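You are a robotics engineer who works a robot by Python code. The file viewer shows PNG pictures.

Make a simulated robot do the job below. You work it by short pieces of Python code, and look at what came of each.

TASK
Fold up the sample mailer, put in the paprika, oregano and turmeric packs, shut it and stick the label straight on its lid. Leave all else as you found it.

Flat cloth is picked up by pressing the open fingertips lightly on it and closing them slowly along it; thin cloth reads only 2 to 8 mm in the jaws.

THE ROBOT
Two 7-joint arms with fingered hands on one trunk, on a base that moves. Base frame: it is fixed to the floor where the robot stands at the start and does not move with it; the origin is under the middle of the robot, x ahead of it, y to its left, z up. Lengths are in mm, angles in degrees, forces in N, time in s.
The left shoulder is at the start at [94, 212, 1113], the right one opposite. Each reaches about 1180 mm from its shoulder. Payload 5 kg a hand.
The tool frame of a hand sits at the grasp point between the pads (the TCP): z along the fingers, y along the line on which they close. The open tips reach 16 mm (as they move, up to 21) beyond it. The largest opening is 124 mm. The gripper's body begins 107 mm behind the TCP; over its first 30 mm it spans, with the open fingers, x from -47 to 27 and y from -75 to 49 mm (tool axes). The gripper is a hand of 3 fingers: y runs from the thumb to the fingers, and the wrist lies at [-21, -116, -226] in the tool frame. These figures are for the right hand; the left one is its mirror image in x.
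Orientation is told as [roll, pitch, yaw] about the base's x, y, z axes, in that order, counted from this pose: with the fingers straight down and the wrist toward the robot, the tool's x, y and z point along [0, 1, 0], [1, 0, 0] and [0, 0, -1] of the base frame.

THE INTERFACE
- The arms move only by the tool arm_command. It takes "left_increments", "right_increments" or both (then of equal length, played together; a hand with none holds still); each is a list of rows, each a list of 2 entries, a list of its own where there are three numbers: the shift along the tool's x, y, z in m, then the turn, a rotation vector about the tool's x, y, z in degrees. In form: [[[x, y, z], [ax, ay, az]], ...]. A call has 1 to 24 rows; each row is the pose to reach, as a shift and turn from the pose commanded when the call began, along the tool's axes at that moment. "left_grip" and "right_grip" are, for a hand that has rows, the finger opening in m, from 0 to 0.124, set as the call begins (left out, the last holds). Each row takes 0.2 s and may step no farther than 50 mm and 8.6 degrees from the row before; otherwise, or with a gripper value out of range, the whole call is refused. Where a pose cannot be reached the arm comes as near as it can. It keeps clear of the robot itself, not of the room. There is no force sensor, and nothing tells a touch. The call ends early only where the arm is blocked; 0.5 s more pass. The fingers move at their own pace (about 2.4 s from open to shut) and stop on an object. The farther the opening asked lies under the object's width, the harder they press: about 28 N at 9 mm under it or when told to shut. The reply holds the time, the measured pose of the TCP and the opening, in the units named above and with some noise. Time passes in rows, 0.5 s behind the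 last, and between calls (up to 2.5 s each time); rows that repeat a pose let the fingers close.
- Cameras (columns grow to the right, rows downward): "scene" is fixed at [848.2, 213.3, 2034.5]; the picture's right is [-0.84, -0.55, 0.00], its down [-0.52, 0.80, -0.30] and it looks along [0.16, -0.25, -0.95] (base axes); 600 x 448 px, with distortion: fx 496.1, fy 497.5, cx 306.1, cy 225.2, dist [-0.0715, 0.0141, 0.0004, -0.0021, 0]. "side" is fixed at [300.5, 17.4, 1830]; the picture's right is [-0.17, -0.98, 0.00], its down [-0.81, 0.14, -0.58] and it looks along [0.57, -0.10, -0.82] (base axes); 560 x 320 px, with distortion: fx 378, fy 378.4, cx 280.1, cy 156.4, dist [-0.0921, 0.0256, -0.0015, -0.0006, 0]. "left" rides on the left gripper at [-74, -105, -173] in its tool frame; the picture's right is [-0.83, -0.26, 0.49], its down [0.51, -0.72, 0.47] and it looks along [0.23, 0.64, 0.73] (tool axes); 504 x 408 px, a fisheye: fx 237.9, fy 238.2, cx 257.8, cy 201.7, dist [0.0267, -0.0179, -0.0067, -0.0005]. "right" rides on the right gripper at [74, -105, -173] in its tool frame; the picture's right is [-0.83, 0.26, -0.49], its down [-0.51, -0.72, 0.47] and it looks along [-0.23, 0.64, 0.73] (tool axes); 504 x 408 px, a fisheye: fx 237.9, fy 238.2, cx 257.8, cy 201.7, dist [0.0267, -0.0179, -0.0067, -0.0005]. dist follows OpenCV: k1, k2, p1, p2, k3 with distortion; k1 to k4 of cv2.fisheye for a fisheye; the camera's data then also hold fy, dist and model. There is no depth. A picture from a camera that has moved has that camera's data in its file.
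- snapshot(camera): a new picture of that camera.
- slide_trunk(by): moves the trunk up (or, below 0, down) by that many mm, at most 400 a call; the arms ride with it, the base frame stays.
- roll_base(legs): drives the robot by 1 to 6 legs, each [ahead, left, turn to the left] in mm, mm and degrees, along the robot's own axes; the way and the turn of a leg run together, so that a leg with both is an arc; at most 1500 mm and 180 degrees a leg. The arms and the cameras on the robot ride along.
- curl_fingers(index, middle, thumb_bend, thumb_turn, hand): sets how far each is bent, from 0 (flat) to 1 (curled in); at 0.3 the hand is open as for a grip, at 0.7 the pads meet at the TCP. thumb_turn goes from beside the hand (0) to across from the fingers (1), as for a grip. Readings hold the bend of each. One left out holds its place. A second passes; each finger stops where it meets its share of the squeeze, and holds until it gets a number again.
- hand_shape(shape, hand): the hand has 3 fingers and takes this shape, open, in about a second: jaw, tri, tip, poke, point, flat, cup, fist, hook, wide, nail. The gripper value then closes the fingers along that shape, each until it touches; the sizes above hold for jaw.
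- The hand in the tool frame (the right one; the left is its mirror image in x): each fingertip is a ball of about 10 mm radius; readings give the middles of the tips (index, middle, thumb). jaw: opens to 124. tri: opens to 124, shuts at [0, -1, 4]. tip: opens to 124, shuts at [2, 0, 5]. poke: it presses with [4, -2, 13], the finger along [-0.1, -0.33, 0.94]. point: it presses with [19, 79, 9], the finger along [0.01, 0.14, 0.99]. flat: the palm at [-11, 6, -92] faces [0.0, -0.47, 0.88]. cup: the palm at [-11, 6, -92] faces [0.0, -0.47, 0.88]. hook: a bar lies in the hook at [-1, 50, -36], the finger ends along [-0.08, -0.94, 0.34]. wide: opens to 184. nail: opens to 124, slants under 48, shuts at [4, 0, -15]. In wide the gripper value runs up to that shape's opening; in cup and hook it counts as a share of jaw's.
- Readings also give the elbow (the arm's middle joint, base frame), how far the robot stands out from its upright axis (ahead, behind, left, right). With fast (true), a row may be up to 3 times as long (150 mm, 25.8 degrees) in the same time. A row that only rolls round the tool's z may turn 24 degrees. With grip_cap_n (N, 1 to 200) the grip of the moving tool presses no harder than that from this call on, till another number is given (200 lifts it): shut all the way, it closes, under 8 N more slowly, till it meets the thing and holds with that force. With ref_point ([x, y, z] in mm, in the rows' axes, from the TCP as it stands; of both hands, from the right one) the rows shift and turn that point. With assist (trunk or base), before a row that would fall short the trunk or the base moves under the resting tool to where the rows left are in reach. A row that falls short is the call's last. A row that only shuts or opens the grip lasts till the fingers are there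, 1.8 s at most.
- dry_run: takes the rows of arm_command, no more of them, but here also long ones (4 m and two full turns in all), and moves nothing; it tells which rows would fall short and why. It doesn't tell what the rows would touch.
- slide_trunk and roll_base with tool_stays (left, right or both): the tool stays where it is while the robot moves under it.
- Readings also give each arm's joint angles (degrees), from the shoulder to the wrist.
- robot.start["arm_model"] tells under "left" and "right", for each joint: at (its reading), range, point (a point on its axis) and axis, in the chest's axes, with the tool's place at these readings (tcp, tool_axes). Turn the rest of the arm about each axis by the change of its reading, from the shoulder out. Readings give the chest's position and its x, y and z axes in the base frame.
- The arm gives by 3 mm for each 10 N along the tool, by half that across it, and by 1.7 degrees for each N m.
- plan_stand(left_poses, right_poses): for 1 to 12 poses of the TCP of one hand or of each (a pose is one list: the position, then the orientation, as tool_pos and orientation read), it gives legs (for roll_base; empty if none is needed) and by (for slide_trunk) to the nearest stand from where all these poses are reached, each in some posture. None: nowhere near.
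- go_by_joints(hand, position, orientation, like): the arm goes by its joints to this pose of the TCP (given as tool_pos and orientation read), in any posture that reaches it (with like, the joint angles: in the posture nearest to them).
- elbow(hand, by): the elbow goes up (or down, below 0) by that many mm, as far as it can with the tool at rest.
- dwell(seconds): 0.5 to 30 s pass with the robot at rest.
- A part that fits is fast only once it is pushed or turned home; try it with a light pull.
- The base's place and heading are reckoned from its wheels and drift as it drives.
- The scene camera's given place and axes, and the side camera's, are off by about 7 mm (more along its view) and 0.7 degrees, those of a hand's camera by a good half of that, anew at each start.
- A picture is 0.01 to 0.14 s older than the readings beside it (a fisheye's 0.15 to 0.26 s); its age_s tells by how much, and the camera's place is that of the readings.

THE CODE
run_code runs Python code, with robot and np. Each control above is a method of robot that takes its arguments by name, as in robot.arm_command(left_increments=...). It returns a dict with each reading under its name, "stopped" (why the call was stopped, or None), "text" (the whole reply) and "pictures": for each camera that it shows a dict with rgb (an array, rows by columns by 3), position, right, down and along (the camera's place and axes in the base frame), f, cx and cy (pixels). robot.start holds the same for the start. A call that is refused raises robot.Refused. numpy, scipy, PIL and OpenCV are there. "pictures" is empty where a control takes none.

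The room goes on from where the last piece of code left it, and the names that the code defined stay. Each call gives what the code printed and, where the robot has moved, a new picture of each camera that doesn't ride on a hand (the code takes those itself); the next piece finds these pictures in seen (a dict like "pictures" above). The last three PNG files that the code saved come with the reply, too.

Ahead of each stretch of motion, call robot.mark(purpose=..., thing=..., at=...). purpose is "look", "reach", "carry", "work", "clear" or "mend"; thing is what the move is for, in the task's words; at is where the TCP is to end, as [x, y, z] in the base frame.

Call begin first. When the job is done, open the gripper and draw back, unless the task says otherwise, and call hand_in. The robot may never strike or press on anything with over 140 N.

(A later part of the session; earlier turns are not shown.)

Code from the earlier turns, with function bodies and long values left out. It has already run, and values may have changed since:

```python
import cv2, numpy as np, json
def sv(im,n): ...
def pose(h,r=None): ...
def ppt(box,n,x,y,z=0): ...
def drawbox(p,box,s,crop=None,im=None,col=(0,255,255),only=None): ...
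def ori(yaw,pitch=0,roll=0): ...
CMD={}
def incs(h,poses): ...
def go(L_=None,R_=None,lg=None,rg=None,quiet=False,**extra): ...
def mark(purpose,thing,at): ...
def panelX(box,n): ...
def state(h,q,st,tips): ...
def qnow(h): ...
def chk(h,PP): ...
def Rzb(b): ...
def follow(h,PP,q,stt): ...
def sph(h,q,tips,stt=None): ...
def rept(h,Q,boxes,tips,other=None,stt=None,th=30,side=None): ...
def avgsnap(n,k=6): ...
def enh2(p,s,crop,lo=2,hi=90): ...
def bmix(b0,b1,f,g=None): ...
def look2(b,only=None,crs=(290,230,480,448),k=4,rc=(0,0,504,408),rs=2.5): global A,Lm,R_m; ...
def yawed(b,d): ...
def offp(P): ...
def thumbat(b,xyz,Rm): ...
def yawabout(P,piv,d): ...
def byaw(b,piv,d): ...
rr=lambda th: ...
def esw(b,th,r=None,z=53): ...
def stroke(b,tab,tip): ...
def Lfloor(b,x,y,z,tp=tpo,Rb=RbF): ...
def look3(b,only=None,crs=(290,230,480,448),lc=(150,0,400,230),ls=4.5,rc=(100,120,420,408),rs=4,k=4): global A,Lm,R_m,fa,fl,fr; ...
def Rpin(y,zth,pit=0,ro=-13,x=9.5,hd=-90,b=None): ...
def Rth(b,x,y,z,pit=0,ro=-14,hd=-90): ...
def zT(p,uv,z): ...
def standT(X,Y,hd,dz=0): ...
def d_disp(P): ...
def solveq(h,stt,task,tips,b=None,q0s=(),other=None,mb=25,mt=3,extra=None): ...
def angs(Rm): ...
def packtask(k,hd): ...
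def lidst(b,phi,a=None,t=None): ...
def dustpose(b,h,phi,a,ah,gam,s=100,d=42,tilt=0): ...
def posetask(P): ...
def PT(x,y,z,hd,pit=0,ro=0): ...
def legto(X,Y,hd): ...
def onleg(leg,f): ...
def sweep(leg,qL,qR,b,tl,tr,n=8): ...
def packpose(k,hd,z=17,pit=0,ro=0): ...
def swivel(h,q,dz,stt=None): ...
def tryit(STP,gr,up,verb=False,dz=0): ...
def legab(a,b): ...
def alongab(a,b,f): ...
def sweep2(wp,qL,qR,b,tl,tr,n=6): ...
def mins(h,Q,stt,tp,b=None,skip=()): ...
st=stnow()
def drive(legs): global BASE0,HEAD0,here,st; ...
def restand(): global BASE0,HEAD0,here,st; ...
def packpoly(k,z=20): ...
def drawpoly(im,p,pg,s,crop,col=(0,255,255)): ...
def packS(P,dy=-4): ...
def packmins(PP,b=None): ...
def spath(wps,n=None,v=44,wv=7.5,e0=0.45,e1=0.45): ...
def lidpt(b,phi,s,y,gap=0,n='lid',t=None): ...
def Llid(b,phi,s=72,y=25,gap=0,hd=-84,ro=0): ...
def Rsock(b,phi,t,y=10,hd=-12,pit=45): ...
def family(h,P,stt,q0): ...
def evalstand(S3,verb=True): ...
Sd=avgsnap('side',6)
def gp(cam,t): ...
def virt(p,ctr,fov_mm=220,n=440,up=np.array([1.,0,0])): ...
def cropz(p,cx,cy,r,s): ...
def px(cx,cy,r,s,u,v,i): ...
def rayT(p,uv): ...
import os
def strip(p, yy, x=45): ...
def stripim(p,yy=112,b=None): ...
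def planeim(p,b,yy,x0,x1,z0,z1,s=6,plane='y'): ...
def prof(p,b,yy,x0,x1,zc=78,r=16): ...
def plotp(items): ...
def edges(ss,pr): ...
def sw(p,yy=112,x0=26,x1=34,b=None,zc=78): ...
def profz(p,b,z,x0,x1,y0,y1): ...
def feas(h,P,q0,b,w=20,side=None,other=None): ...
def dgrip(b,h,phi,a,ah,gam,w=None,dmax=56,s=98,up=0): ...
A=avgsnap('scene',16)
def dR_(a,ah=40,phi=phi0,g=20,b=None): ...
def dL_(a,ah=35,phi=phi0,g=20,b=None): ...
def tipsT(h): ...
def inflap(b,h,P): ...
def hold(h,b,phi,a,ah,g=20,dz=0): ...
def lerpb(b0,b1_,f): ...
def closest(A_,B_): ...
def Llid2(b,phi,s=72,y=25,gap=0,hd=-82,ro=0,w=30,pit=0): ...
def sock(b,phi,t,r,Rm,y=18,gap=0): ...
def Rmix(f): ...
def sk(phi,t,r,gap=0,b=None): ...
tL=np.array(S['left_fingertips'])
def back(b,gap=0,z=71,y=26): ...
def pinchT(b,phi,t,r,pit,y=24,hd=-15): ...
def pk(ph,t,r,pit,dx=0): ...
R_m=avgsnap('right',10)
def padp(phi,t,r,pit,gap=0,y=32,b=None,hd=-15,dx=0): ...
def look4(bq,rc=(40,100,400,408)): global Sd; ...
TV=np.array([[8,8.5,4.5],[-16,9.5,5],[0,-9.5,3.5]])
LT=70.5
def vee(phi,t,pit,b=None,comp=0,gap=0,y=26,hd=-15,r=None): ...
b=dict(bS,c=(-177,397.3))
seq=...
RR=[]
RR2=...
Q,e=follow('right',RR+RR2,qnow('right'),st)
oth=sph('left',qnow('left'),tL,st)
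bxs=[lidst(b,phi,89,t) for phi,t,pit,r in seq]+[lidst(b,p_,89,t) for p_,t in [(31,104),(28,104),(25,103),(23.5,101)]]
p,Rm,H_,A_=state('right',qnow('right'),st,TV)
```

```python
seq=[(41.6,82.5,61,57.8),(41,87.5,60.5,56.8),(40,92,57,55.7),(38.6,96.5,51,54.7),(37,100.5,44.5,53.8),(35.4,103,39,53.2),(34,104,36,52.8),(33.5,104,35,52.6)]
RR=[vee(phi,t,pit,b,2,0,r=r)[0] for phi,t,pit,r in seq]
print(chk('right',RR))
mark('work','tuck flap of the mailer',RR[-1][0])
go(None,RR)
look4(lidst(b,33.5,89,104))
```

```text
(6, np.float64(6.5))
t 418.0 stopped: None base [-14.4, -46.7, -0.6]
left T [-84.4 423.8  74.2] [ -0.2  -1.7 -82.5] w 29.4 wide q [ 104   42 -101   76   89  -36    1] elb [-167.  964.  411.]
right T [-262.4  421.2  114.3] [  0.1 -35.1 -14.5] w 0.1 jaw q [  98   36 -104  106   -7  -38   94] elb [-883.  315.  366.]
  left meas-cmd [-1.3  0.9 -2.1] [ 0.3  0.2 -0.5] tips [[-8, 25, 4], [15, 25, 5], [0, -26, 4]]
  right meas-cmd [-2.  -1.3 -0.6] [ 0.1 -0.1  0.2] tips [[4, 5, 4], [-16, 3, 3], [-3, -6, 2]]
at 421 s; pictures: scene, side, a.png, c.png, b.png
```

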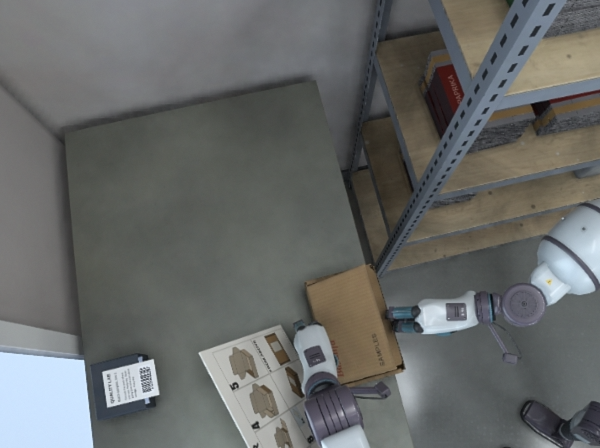

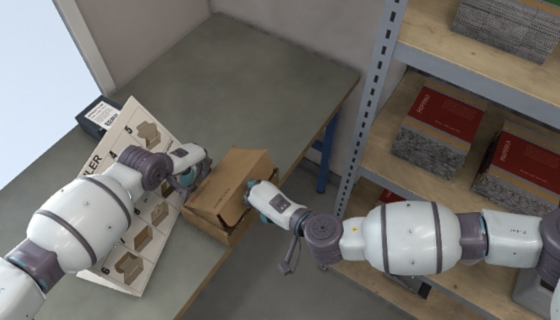

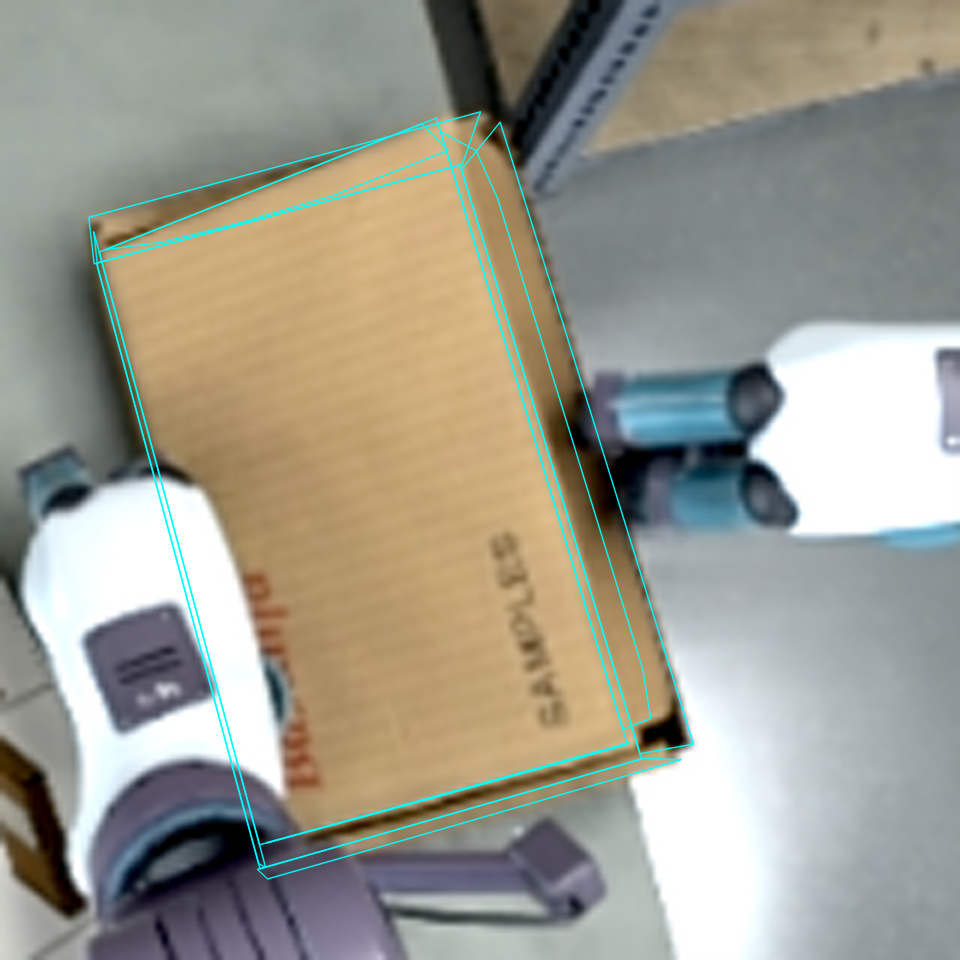

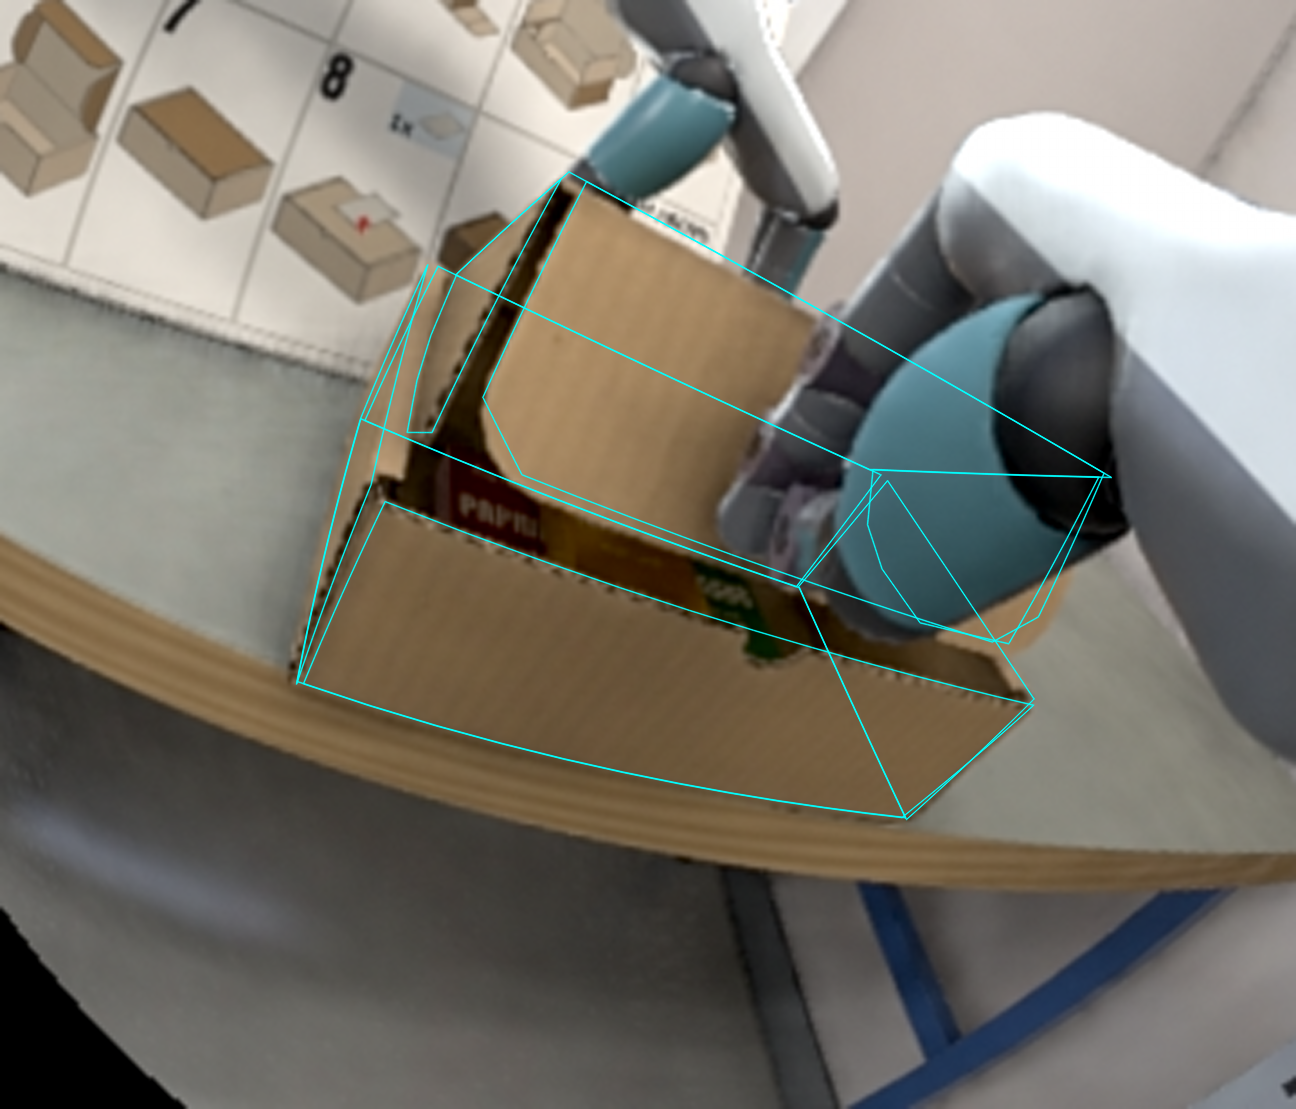

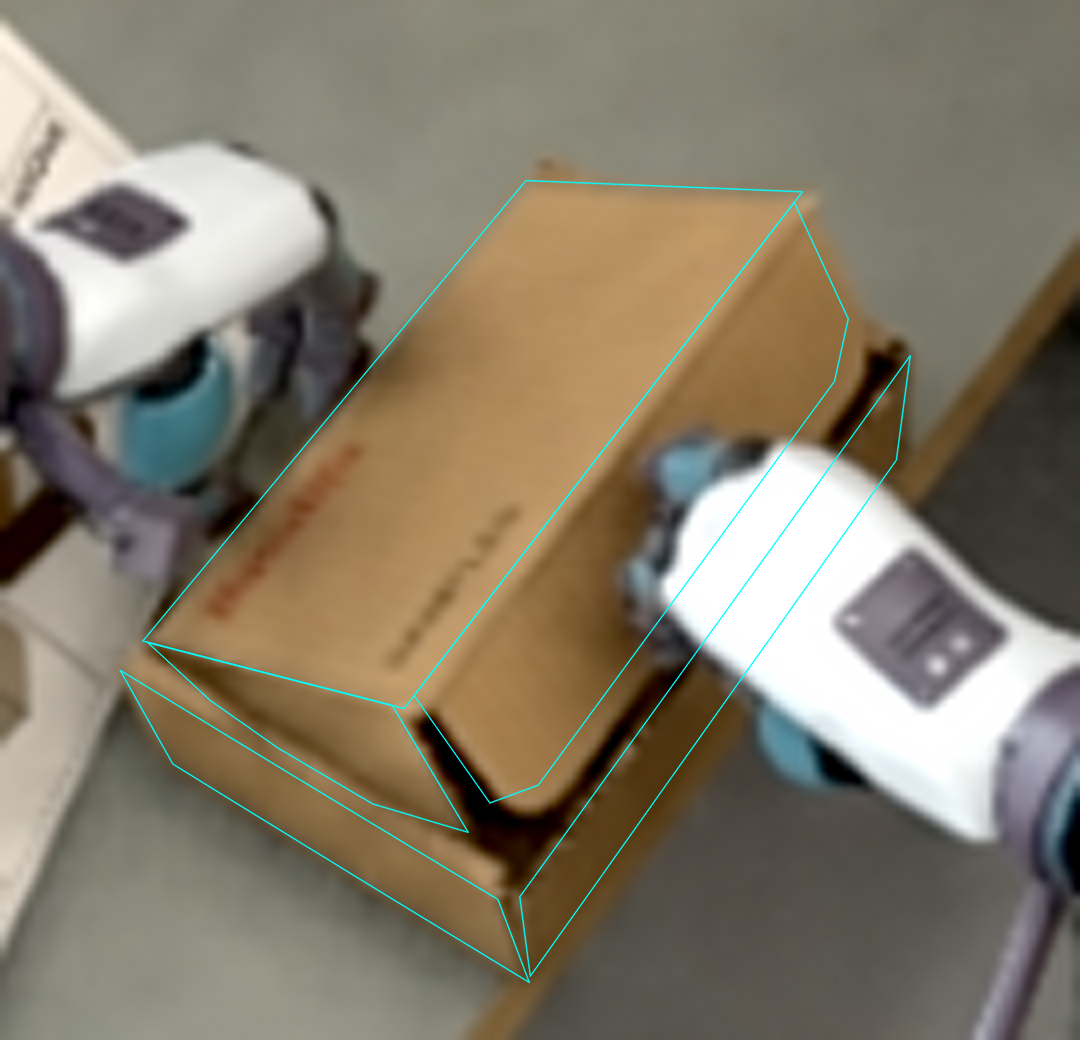

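```python
bq=lidst(dict(b,F=86),32,89,97)
im=enh2(A,10,(345,250,420,385),2,88); drawbox(A,bq,10,(345,250,420,385),im=im,only=['lid','tuck','F']); sv(im,'a.png')
im=enh2(Sd,8,(165,125,300,255),2,92); drawbox(Sd,bq,8,(165,125,300,255),im=im,only=['lid','tuck','F']); sv(im,'b.png')
im=enh2(R_m,4.5,(110,130,370,340),2,85); drawbox(R_m,bq,4.5,(110,130,370,340),im=im,only=['lid','tuck','F']); sv(im,'c.png')
```

```text
at 421 s; pictures: a.png, b.png, c.png
```

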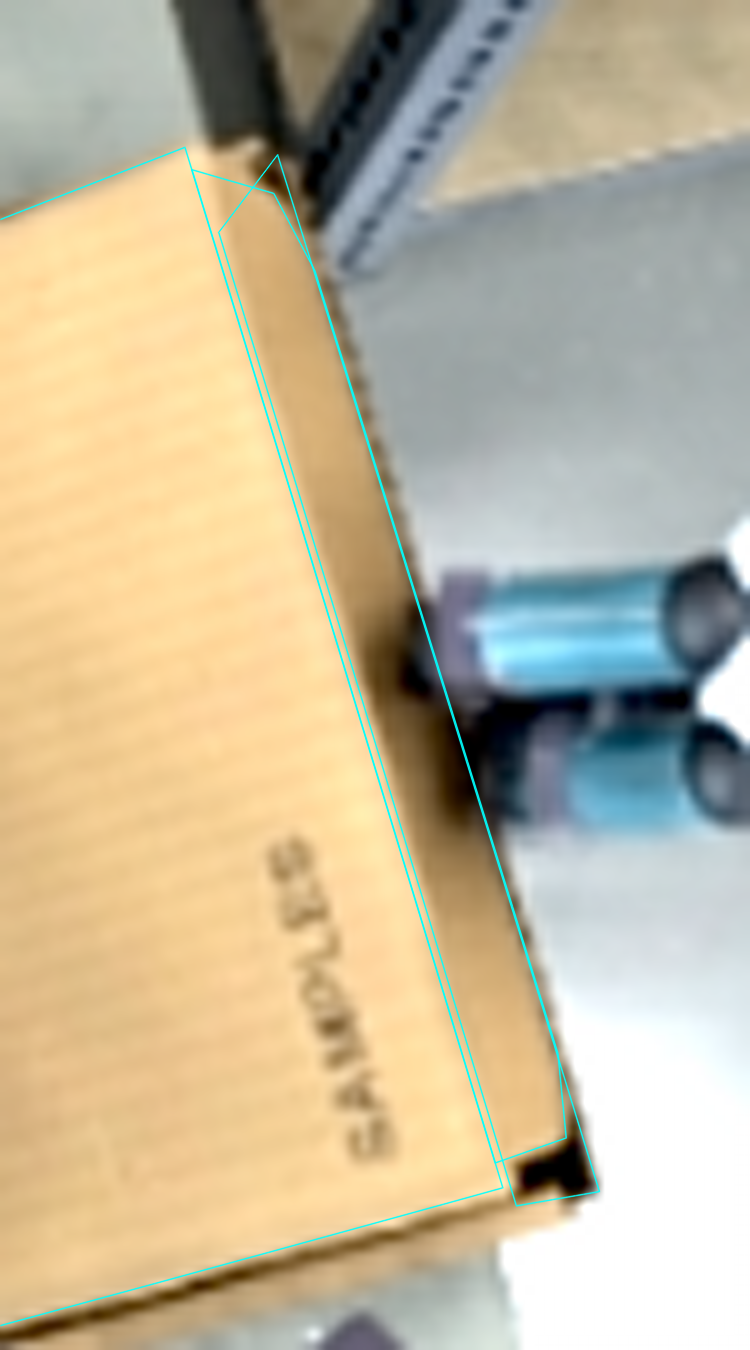

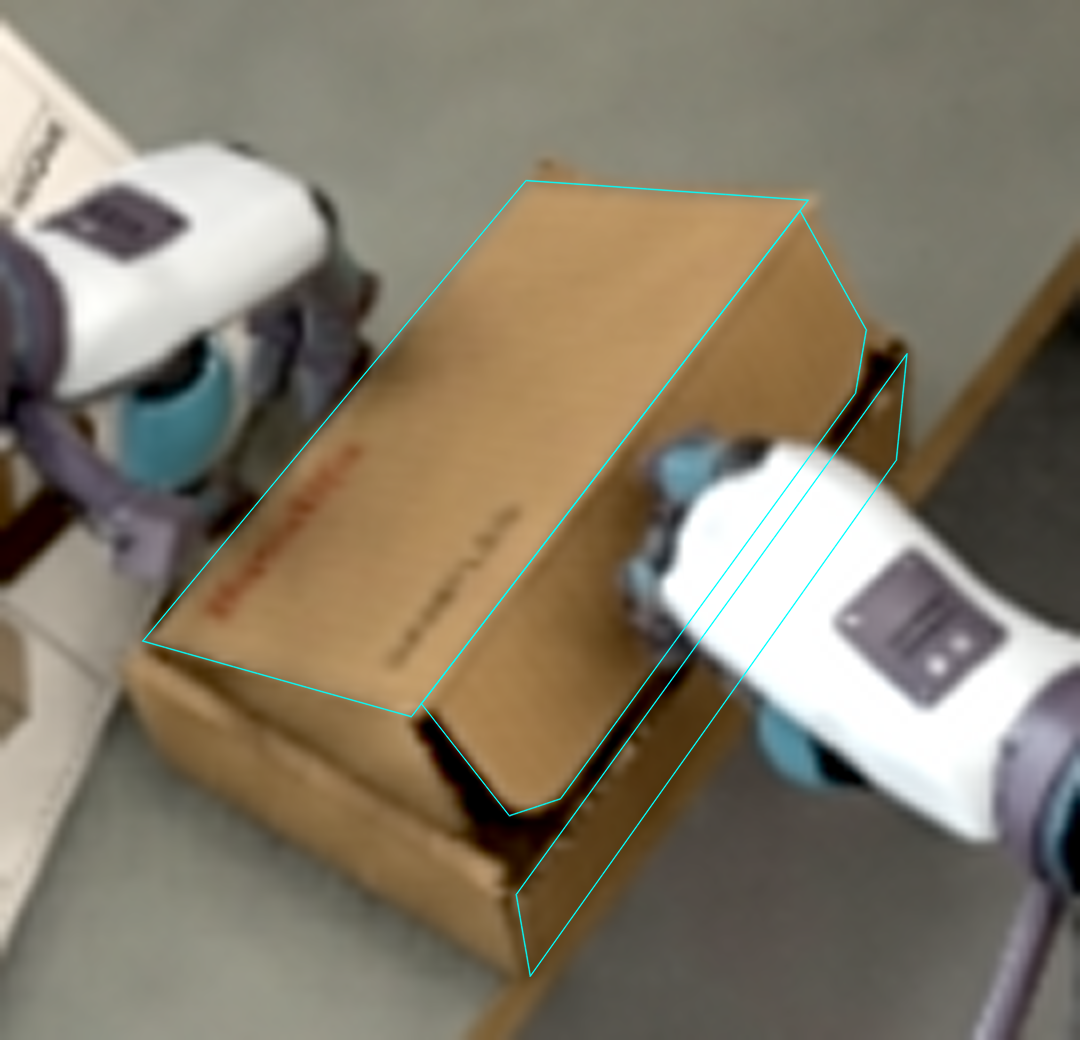

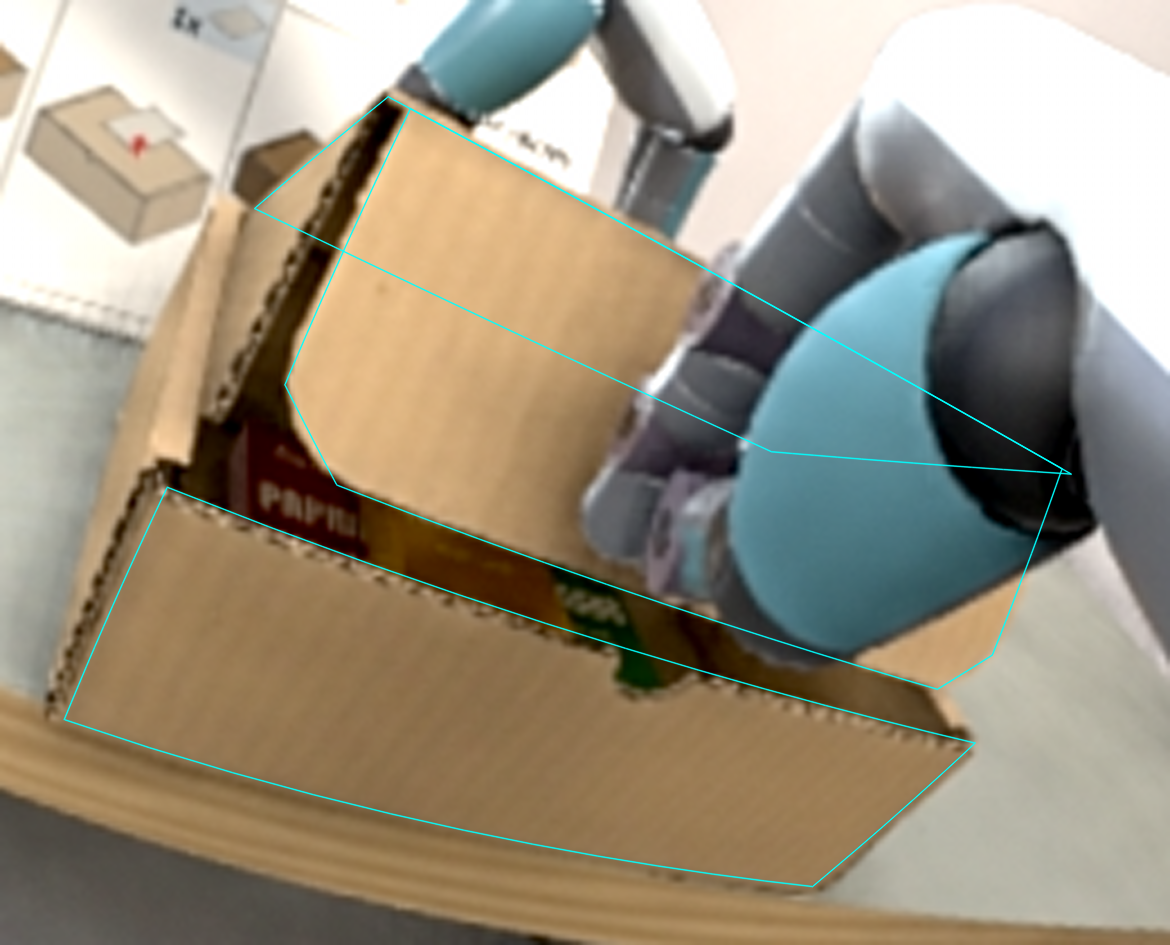

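```python
b0=lidst(dict(b,F=85.5),32,89,96.7)
Rf,tf=panelX(b0,'tuck'); tp=tipsT('right'); loc=(tp-tf)@Rf; print(loc-[302,0,0])
P0=CMD['right']
def follow_t(phi,t):
    bb=lidst(b0,phi,89,t); d=ppt(bb,'tuck',*loc[0])-ppt(b0,'tuck',*loc[0]); return (P0[0]+d,P0[1]),bb
for phi,t in [(32,96.7),(31.6,100),(30.7,102.5),(29,103),(27,103),(25,102.5),(23.5,101.5),(23,99),(22.5,97)]:
    P,bb=follow_t(phi,t); d=P[0]-P0[0]; Ft=ppt(bb,'F',-154,0,0); tt=tp+d
    print(phi,t,d.round(1),'tip',(ppt(bb,'tuck',302+LT,0,0)-Ft).round(1),'dist F top',np.linalg.norm((tt-Ft)[:,[0,2]],axis=1).round(1),(tt-Ft)[:,[0,2]].round(0).tolist())
```

```text
[[ 51.87391973  27.17226737  -8.08395091]
 [ 55.33549571   7.8793955  -14.00869453]
 [ 61.11823907  22.20334378 -15.78475335]]
32 96.7 [0. 0. 0.] tip [ 3.2  0.  14.9] dist F top [35.4 34.8 31. ] [[4.0, 35.0], [-3.0, 35.0], [-7.0, 30.0]]
31.6 100 [ 2.3  0.  -2.7] tip [ 6.8  0.  12.2] dist F top [33.1 31.9 27.9] [[6.0, 33.0], [-1.0, 32.0], [-5.0, 27.0]]
30.7 102.5 [ 3.8  0.  -6.2] tip [9.5 0.1 8.8] dist F top [30.  28.5 24.2] [[7.0, 29.0], [1.0, 28.0], [-3.0, 24.0]]
29 103 [  3.5   0.  -10.9] tip [9.9 0.1 4.2] dist F top [25.4 23.8 19.7] [[7.0, 24.0], [0.0, 24.0], [-4.0, 19.0]]
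27 103 [  2.7   0.  -16.2] tip [ 9.9  0.1 -1. ] dist F top [20.1 18.5 14.7] [[6.0, 19.0], [-0.0, 18.0], [-5.0, 14.0]]
25 102.5 [  1.7   0.  -21.3] tip [ 9.4  0.1 -6. ] dist F top [14.9 13.4 10.4] [[5.0, 14.0], [-1.0, 13.0], [-6.0, 9.0]]
23.5 101.5 [  0.6   0.  -25. ] tip [ 8.4  0.1 -9.7] dist F top [11.   9.9  8.4] [[4.0, 10.0], [-3.0, 10.0], [-7.0, 5.0]]
23 99 [ -1.6  -0.  -25.5] tip [  5.5   0.  -10.3] dist F top [ 9.9 10.2 10. ] [[2.0, 10.0], [-5.0, 9.0], [-9.0, 5.0]]
22.5 97 [ -3.4  -0.  -26.2] tip [  3.2   0.  -11.1] dist F top [ 9.1 10.6 11.4] [[0.0, 9.0], [-6.0, 8.0], [-11.0, 4.0]]
at 421 s; pictures: none, as the robot has not moved
```

```python
RR=[follow_t(phi,t)[0] for phi,t in [(31.7,100.5),(31,103.5),(29.8,105),(29,105)]]
Rm31=Rzb(b)@ori(-15,32,0)
def with_pitch(P,pit):
    Rm=Rzb(b)@ori(-15,pit,0); ti=np.array([4,5,4.]); return (P[0]+P[1]@ti-Rm@ti,Rm)
RR=[with_pitch(P,pi) for P,pi in zip(RR,[34.5,33.5,32.5,32])]
print(chk('right',RR))
mark('work','tuck flap of the mailer',RR[-1][0])
go(None,RR)
bq=lidst(dict(b,F=85.5),29,89,103)
def look5(bq,rc=(110,130,370,340)):
    global A,Sd,R_m
    A=avgsnap('scene',8); Sd=avgsnap('side',10); R_m=avgsnap('right',6); redraw5(bq,rc)
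def redraw5(bq,rc=(110,130,370,340)):
    for n in 'abc':
        if os.path.exists(n+'.png'): os.remove(n+'.png')
    im=enh2(A,8,(295,250,420,395),2,88); drawbox(A,bq,8,(295,250,420,395),im=im,only=['lid','tuck','F']); sv(im,'a.png')
    im=enh2(Sd,8,(165,125,300,255),2,92); drawbox(Sd,bq,8,(165,125,300,255),im=im,only=['lid','tuck','F']); sv(im,'b.png')
    im=enh2(R_m,4.5,rc,2,85); drawbox(R_m,bq,4.5,rc,im=im,only=['lid','tuck','F']); sv(im,'c.png')
look5(bq)
```

```text
(4, np.float64(1.0))
t 421.9 stopped: None base [-14.4, -46.7, -0.6]
left T [-84.3 423.7  74.3] [ -0.1  -1.7 -82.4] w 29.4 wide q [ 104   42 -101   76   89  -36    1] elb [-167.  964.  411.]
right T [-258.2  422.7  103.6] [  0.1 -32.3 -14.9] w 0.1 jaw q [ 100   35 -106  105   -3  -37   93] elb [-866.  312.  377.]
  left meas-cmd [-1.2  0.8 -2. ] [ 0.3  0.1 -0.4] tips [[-9, 25, 6], [15, 25, 5], [0, -26, 4]]
  right meas-cmd [-3.1  0.1 -0. ] [ 0.  -0.3 -0.2] tips [[10, -3, 2], [-16, 7, 6], [-3, 3, 0]]
at 423 s; pictures: scene, side, a.png, b.png, c.png
```

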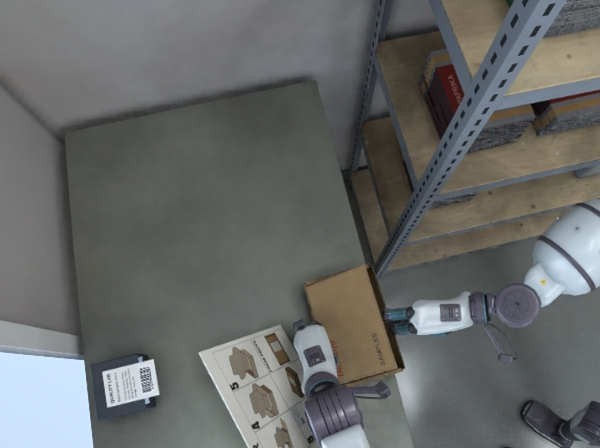

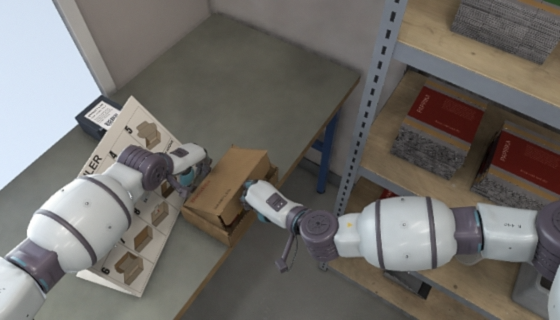

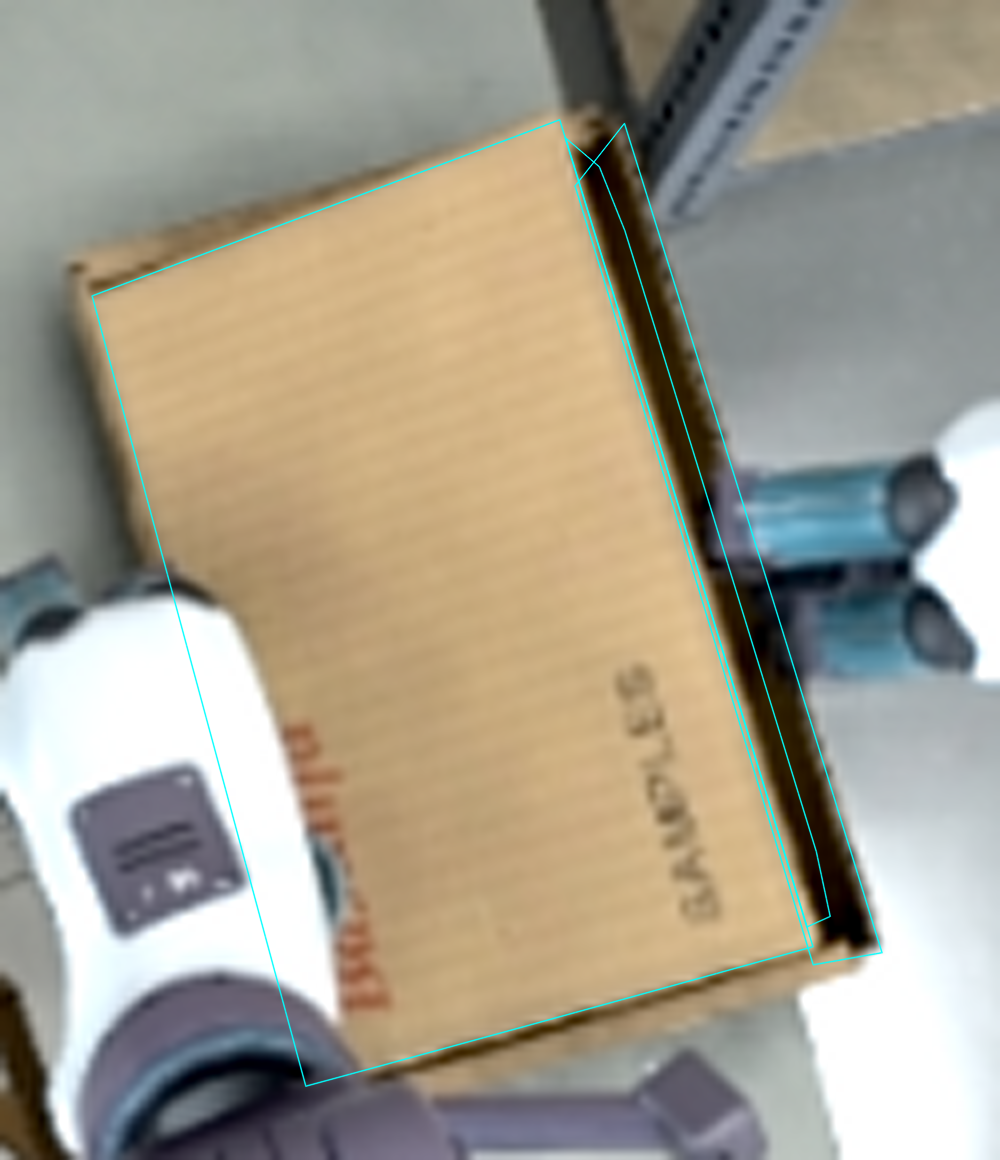

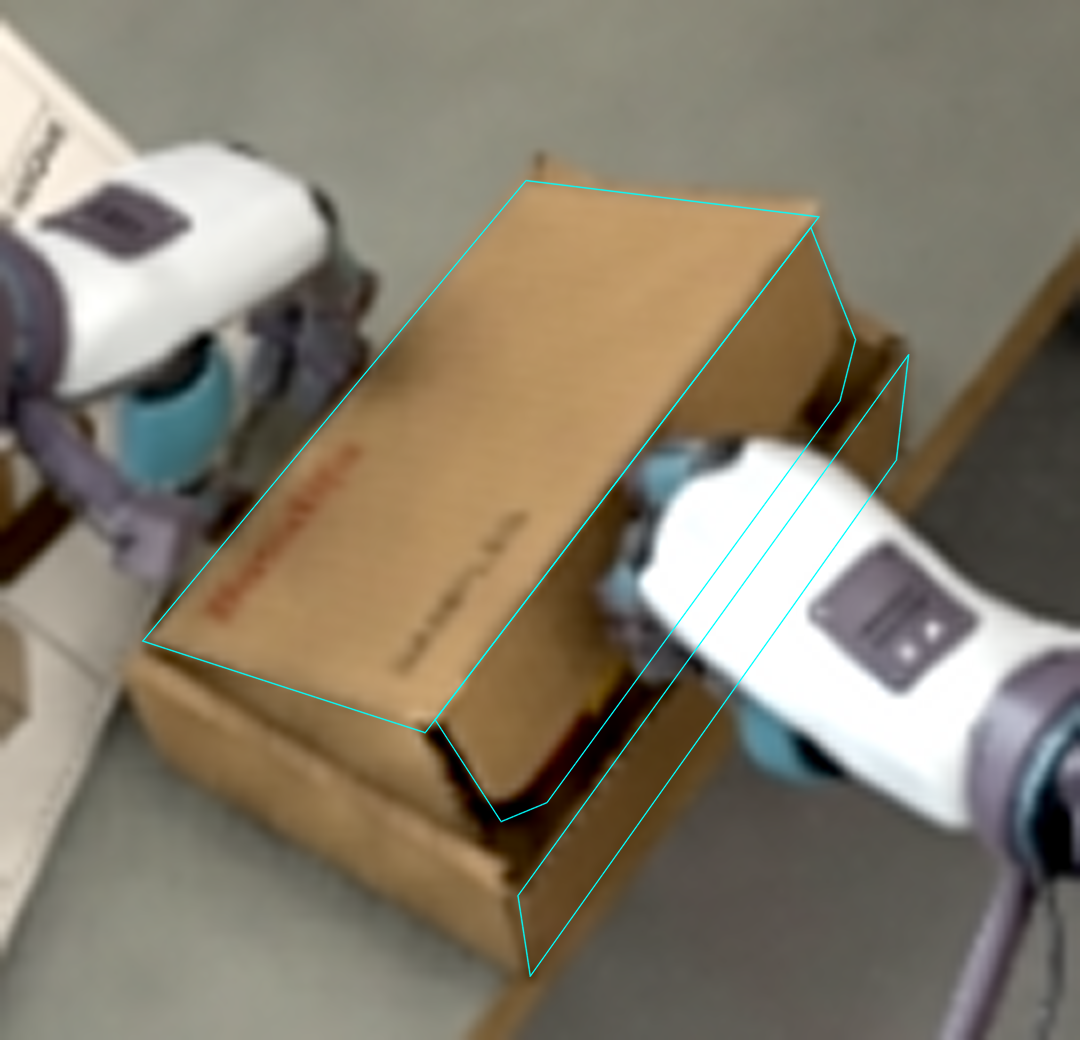

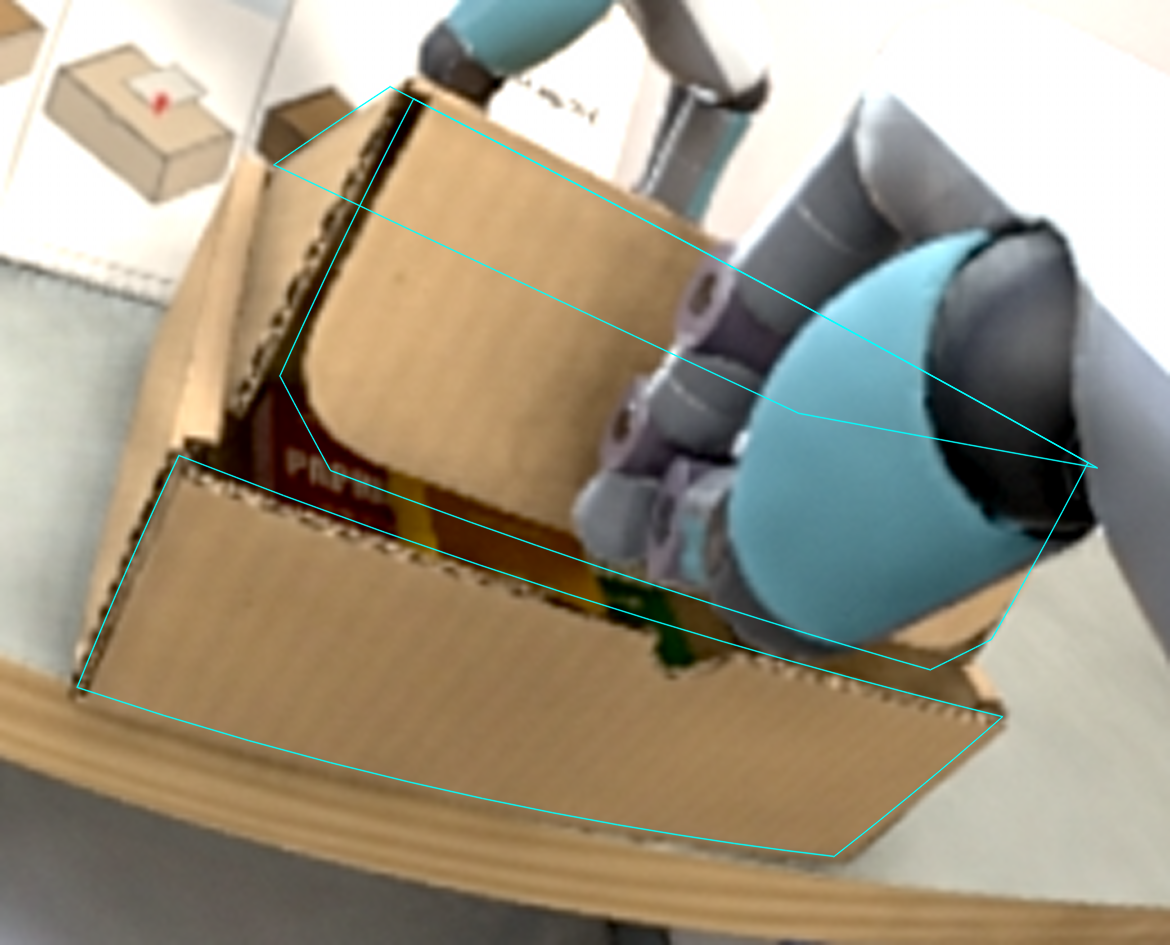

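```python
bq=lidst(dict(b,F=85.5),31,89,111)
redraw5(bq)
Rf,tf=panelX(bq,'tuck'); tp=tipsT('right'); loc=(tp-tf)@Rf; print(loc-[302,0,0]); print(tp)
print(ppt(bq,'tuck',302+LT,0,0)-ppt(bq,'F',-154,0,0))
```

```text
[[ 59.49516018  36.23016123 -19.48326555]
 [ 56.71432109   8.0413131  -17.27288659]
 [ 54.03441071  22.6672882  -20.1380101 ]]
[[-256.94957783  432.97288174  100.01460363]
 [-254.09316299  404.80328851  102.36936725]
 [-256.5514476   419.4124577   105.50608725]]
[19.69704219  0.13751353  7.03416647]
at 423 s; pictures: a.png, b.png, c.png
```

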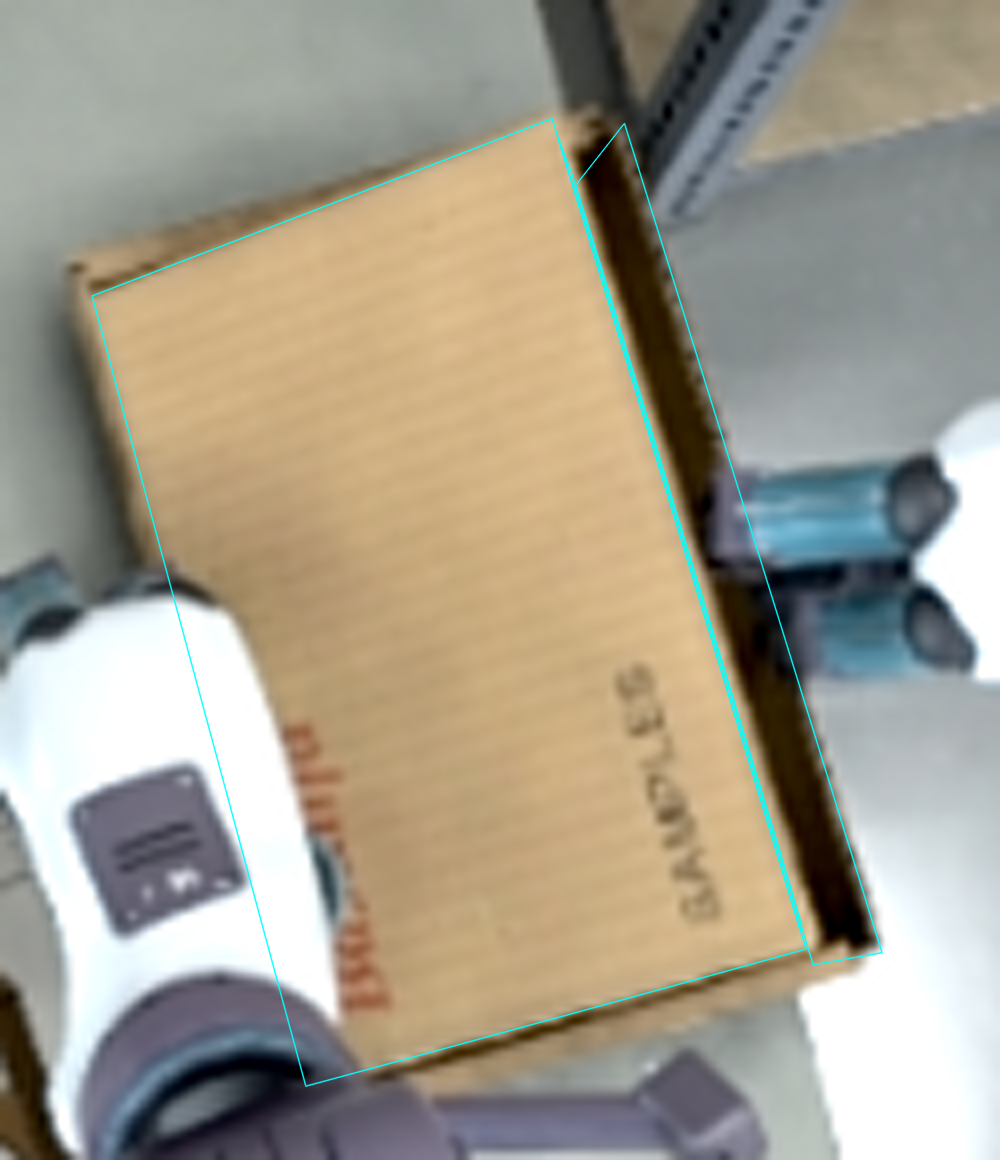

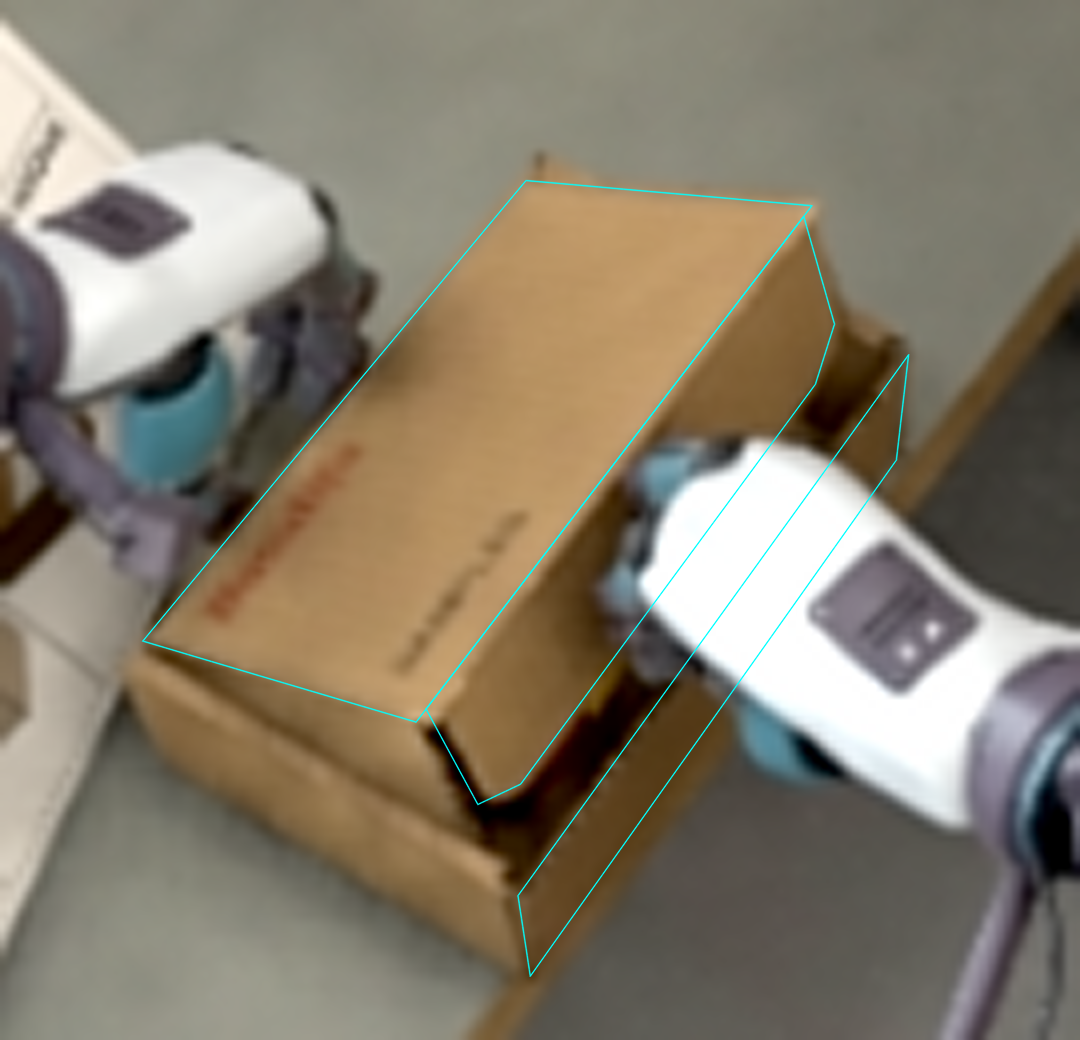

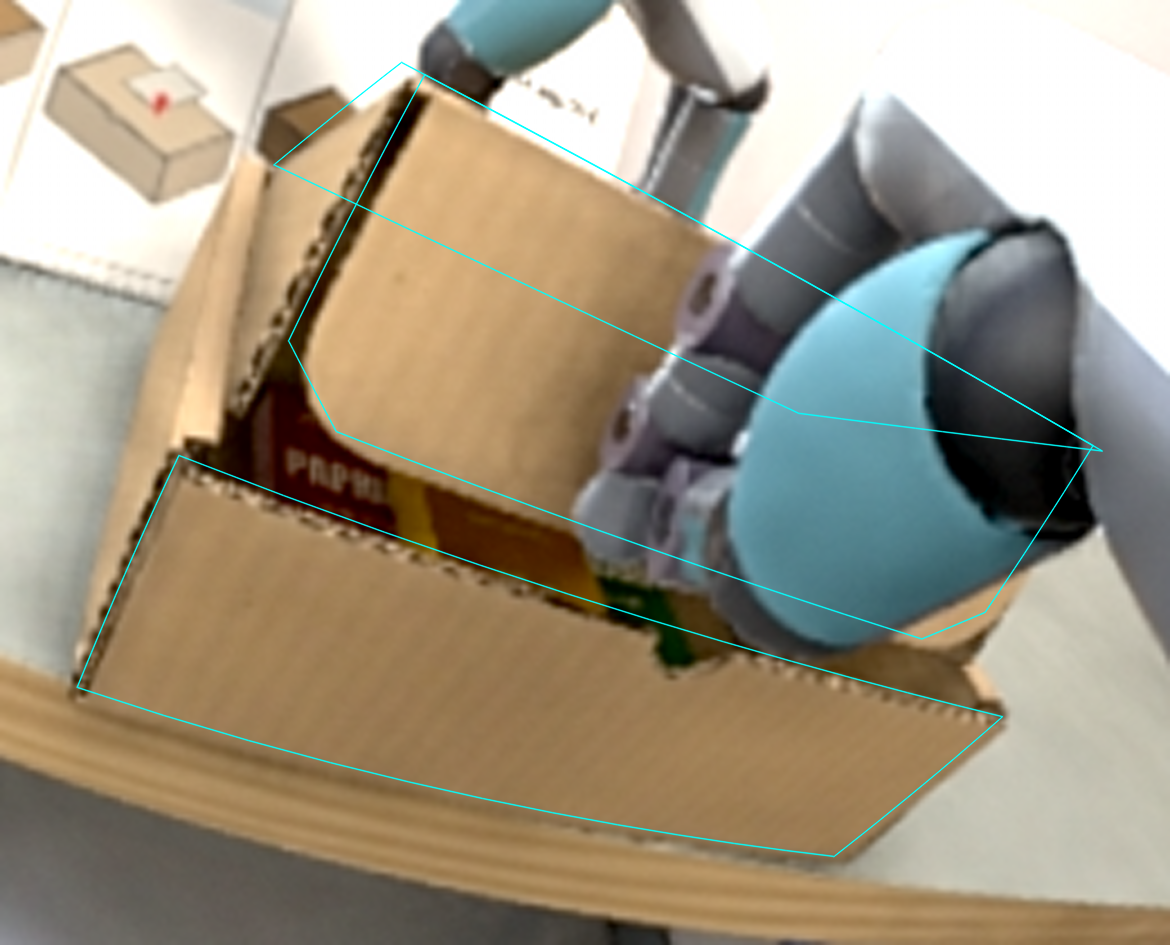

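```python
for i in range(4):
    r=robot.snapshot(camera='right'); 
    print([k for k in r.keys()][:30] if i==0 else '', r['text'][:900] if i==0 else '')
```

```text
['stopped', 'text', 'taken', 'pictures'] taken
 
 
 
at 423 s; pictures: none, as the robot has not moved
```

```python
b0=lidst(dict(b,F=85.5),30,89,109.5)
Rf,tf=panelX(b0,'tuck'); P0=CMD['right']; loc=np.array([[302+56,27,-9.2]])
tpm=pose('right')[0]+np.array([[6,7,4],[-16,6,5],[-2,-7,3.]])@pose('right')[1].T
for phi,t in [(30,109.5),(28.6,108),(26.5,105.5),(24.8,102.5),(24,100),(23.5,97)]:
    P,bb=follow_t(phi,t); d=P[0]-P0[0]; Ft=ppt(bb,'F',-154,0,0); tt=tpm+d
    print(phi,t,d.round(1),'tip',(ppt(bb,'tuck',302+LT,0,0)-Ft).round(1),'dist F top',np.linalg.norm((tt-Ft)[:,[0,2]],axis=1).round(1),(tt-Ft)[:,[0,2]].round(0).tolist())
RR=[follow_t(phi,t)[0] for phi,t in [(28.8,108.5),(26.6,106),(24.8,103),(24.0,101)]]
mark('work','tuck flap of the mailer',RR[-1][0])
go(None,RR)
bq=lidst(dict(b,F=85.5),24,89,101); look5(bq)
```

```text
30 109.5 [0. 0. 0.] tip [17.8  0.1  4.9] dist F top [27.2 24.2 18.9] [[10.0, 25.0], [4.0, 24.0], [-4.0, 19.0]]
28.6 108 [-1.9 -0.  -3.1] tip [15.9  0.1  1.8] dist F top [23.6 20.8 16.4] [[8.0, 22.0], [2.0, 21.0], [-6.0, 15.0]]
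26.5 105.5 [-4.7 -0.  -7.8] tip [12.9  0.1 -2.9] dist F top [18.3 16.  13.7] [[5.0, 17.0], [-0.0, 16.0], [-9.0, 11.0]]
24.8 102.5 [ -7.8  -0.1 -11.3] tip [ 9.4  0.1 -6.6] dist F top [14.1 13.  13.7] [[2.0, 14.0], [-4.0, 13.0], [-12.0, 7.0]]
24 100 [-10.3  -0.1 -12.5] tip [ 6.5  0.  -8. ] dist F top [12.7 12.8 15.3] [[-0.0, 13.0], [-6.0, 11.0], [-14.0, 6.0]]
23.5 97 [-13.   -0.1 -12.7] tip [ 3.1  0.  -8.3] dist F top [12.8 14.1 17.8] [[-3.0, 13.0], [-9.0, 11.0], [-17.0, 6.0]]
t 424.4 stopped: None base [-14.4, -46.7, -0.7]
left T [-84.8 423.7  74.3] [ -0.2  -1.7 -82.4] w 30.8 wide q [ 104   42 -101   76   88  -36    1] elb [-167.  964.  411.]
right T [-266.8  422.    89.8] [  0.1 -32.  -14.6] w 0.1 jaw q [  99   35 -106  105   -5  -37   93] elb [-874.  312.  370.]
  left meas-cmd [-1.7  0.8 -2. ] [ 0.3  0.2 -0.4] tips [[-9, 25, 5], [15, 25, 5], [0, -26, 4]]
  right meas-cmd [-2.3 -0.5 -0.9] [ 0.1 -0.   0.1] tips [[9, -2, 1], [-17, 8, 6], [-5, 4, -2]]
at 439 s; pictures: scene, side, a.png, b.png, c.png
```

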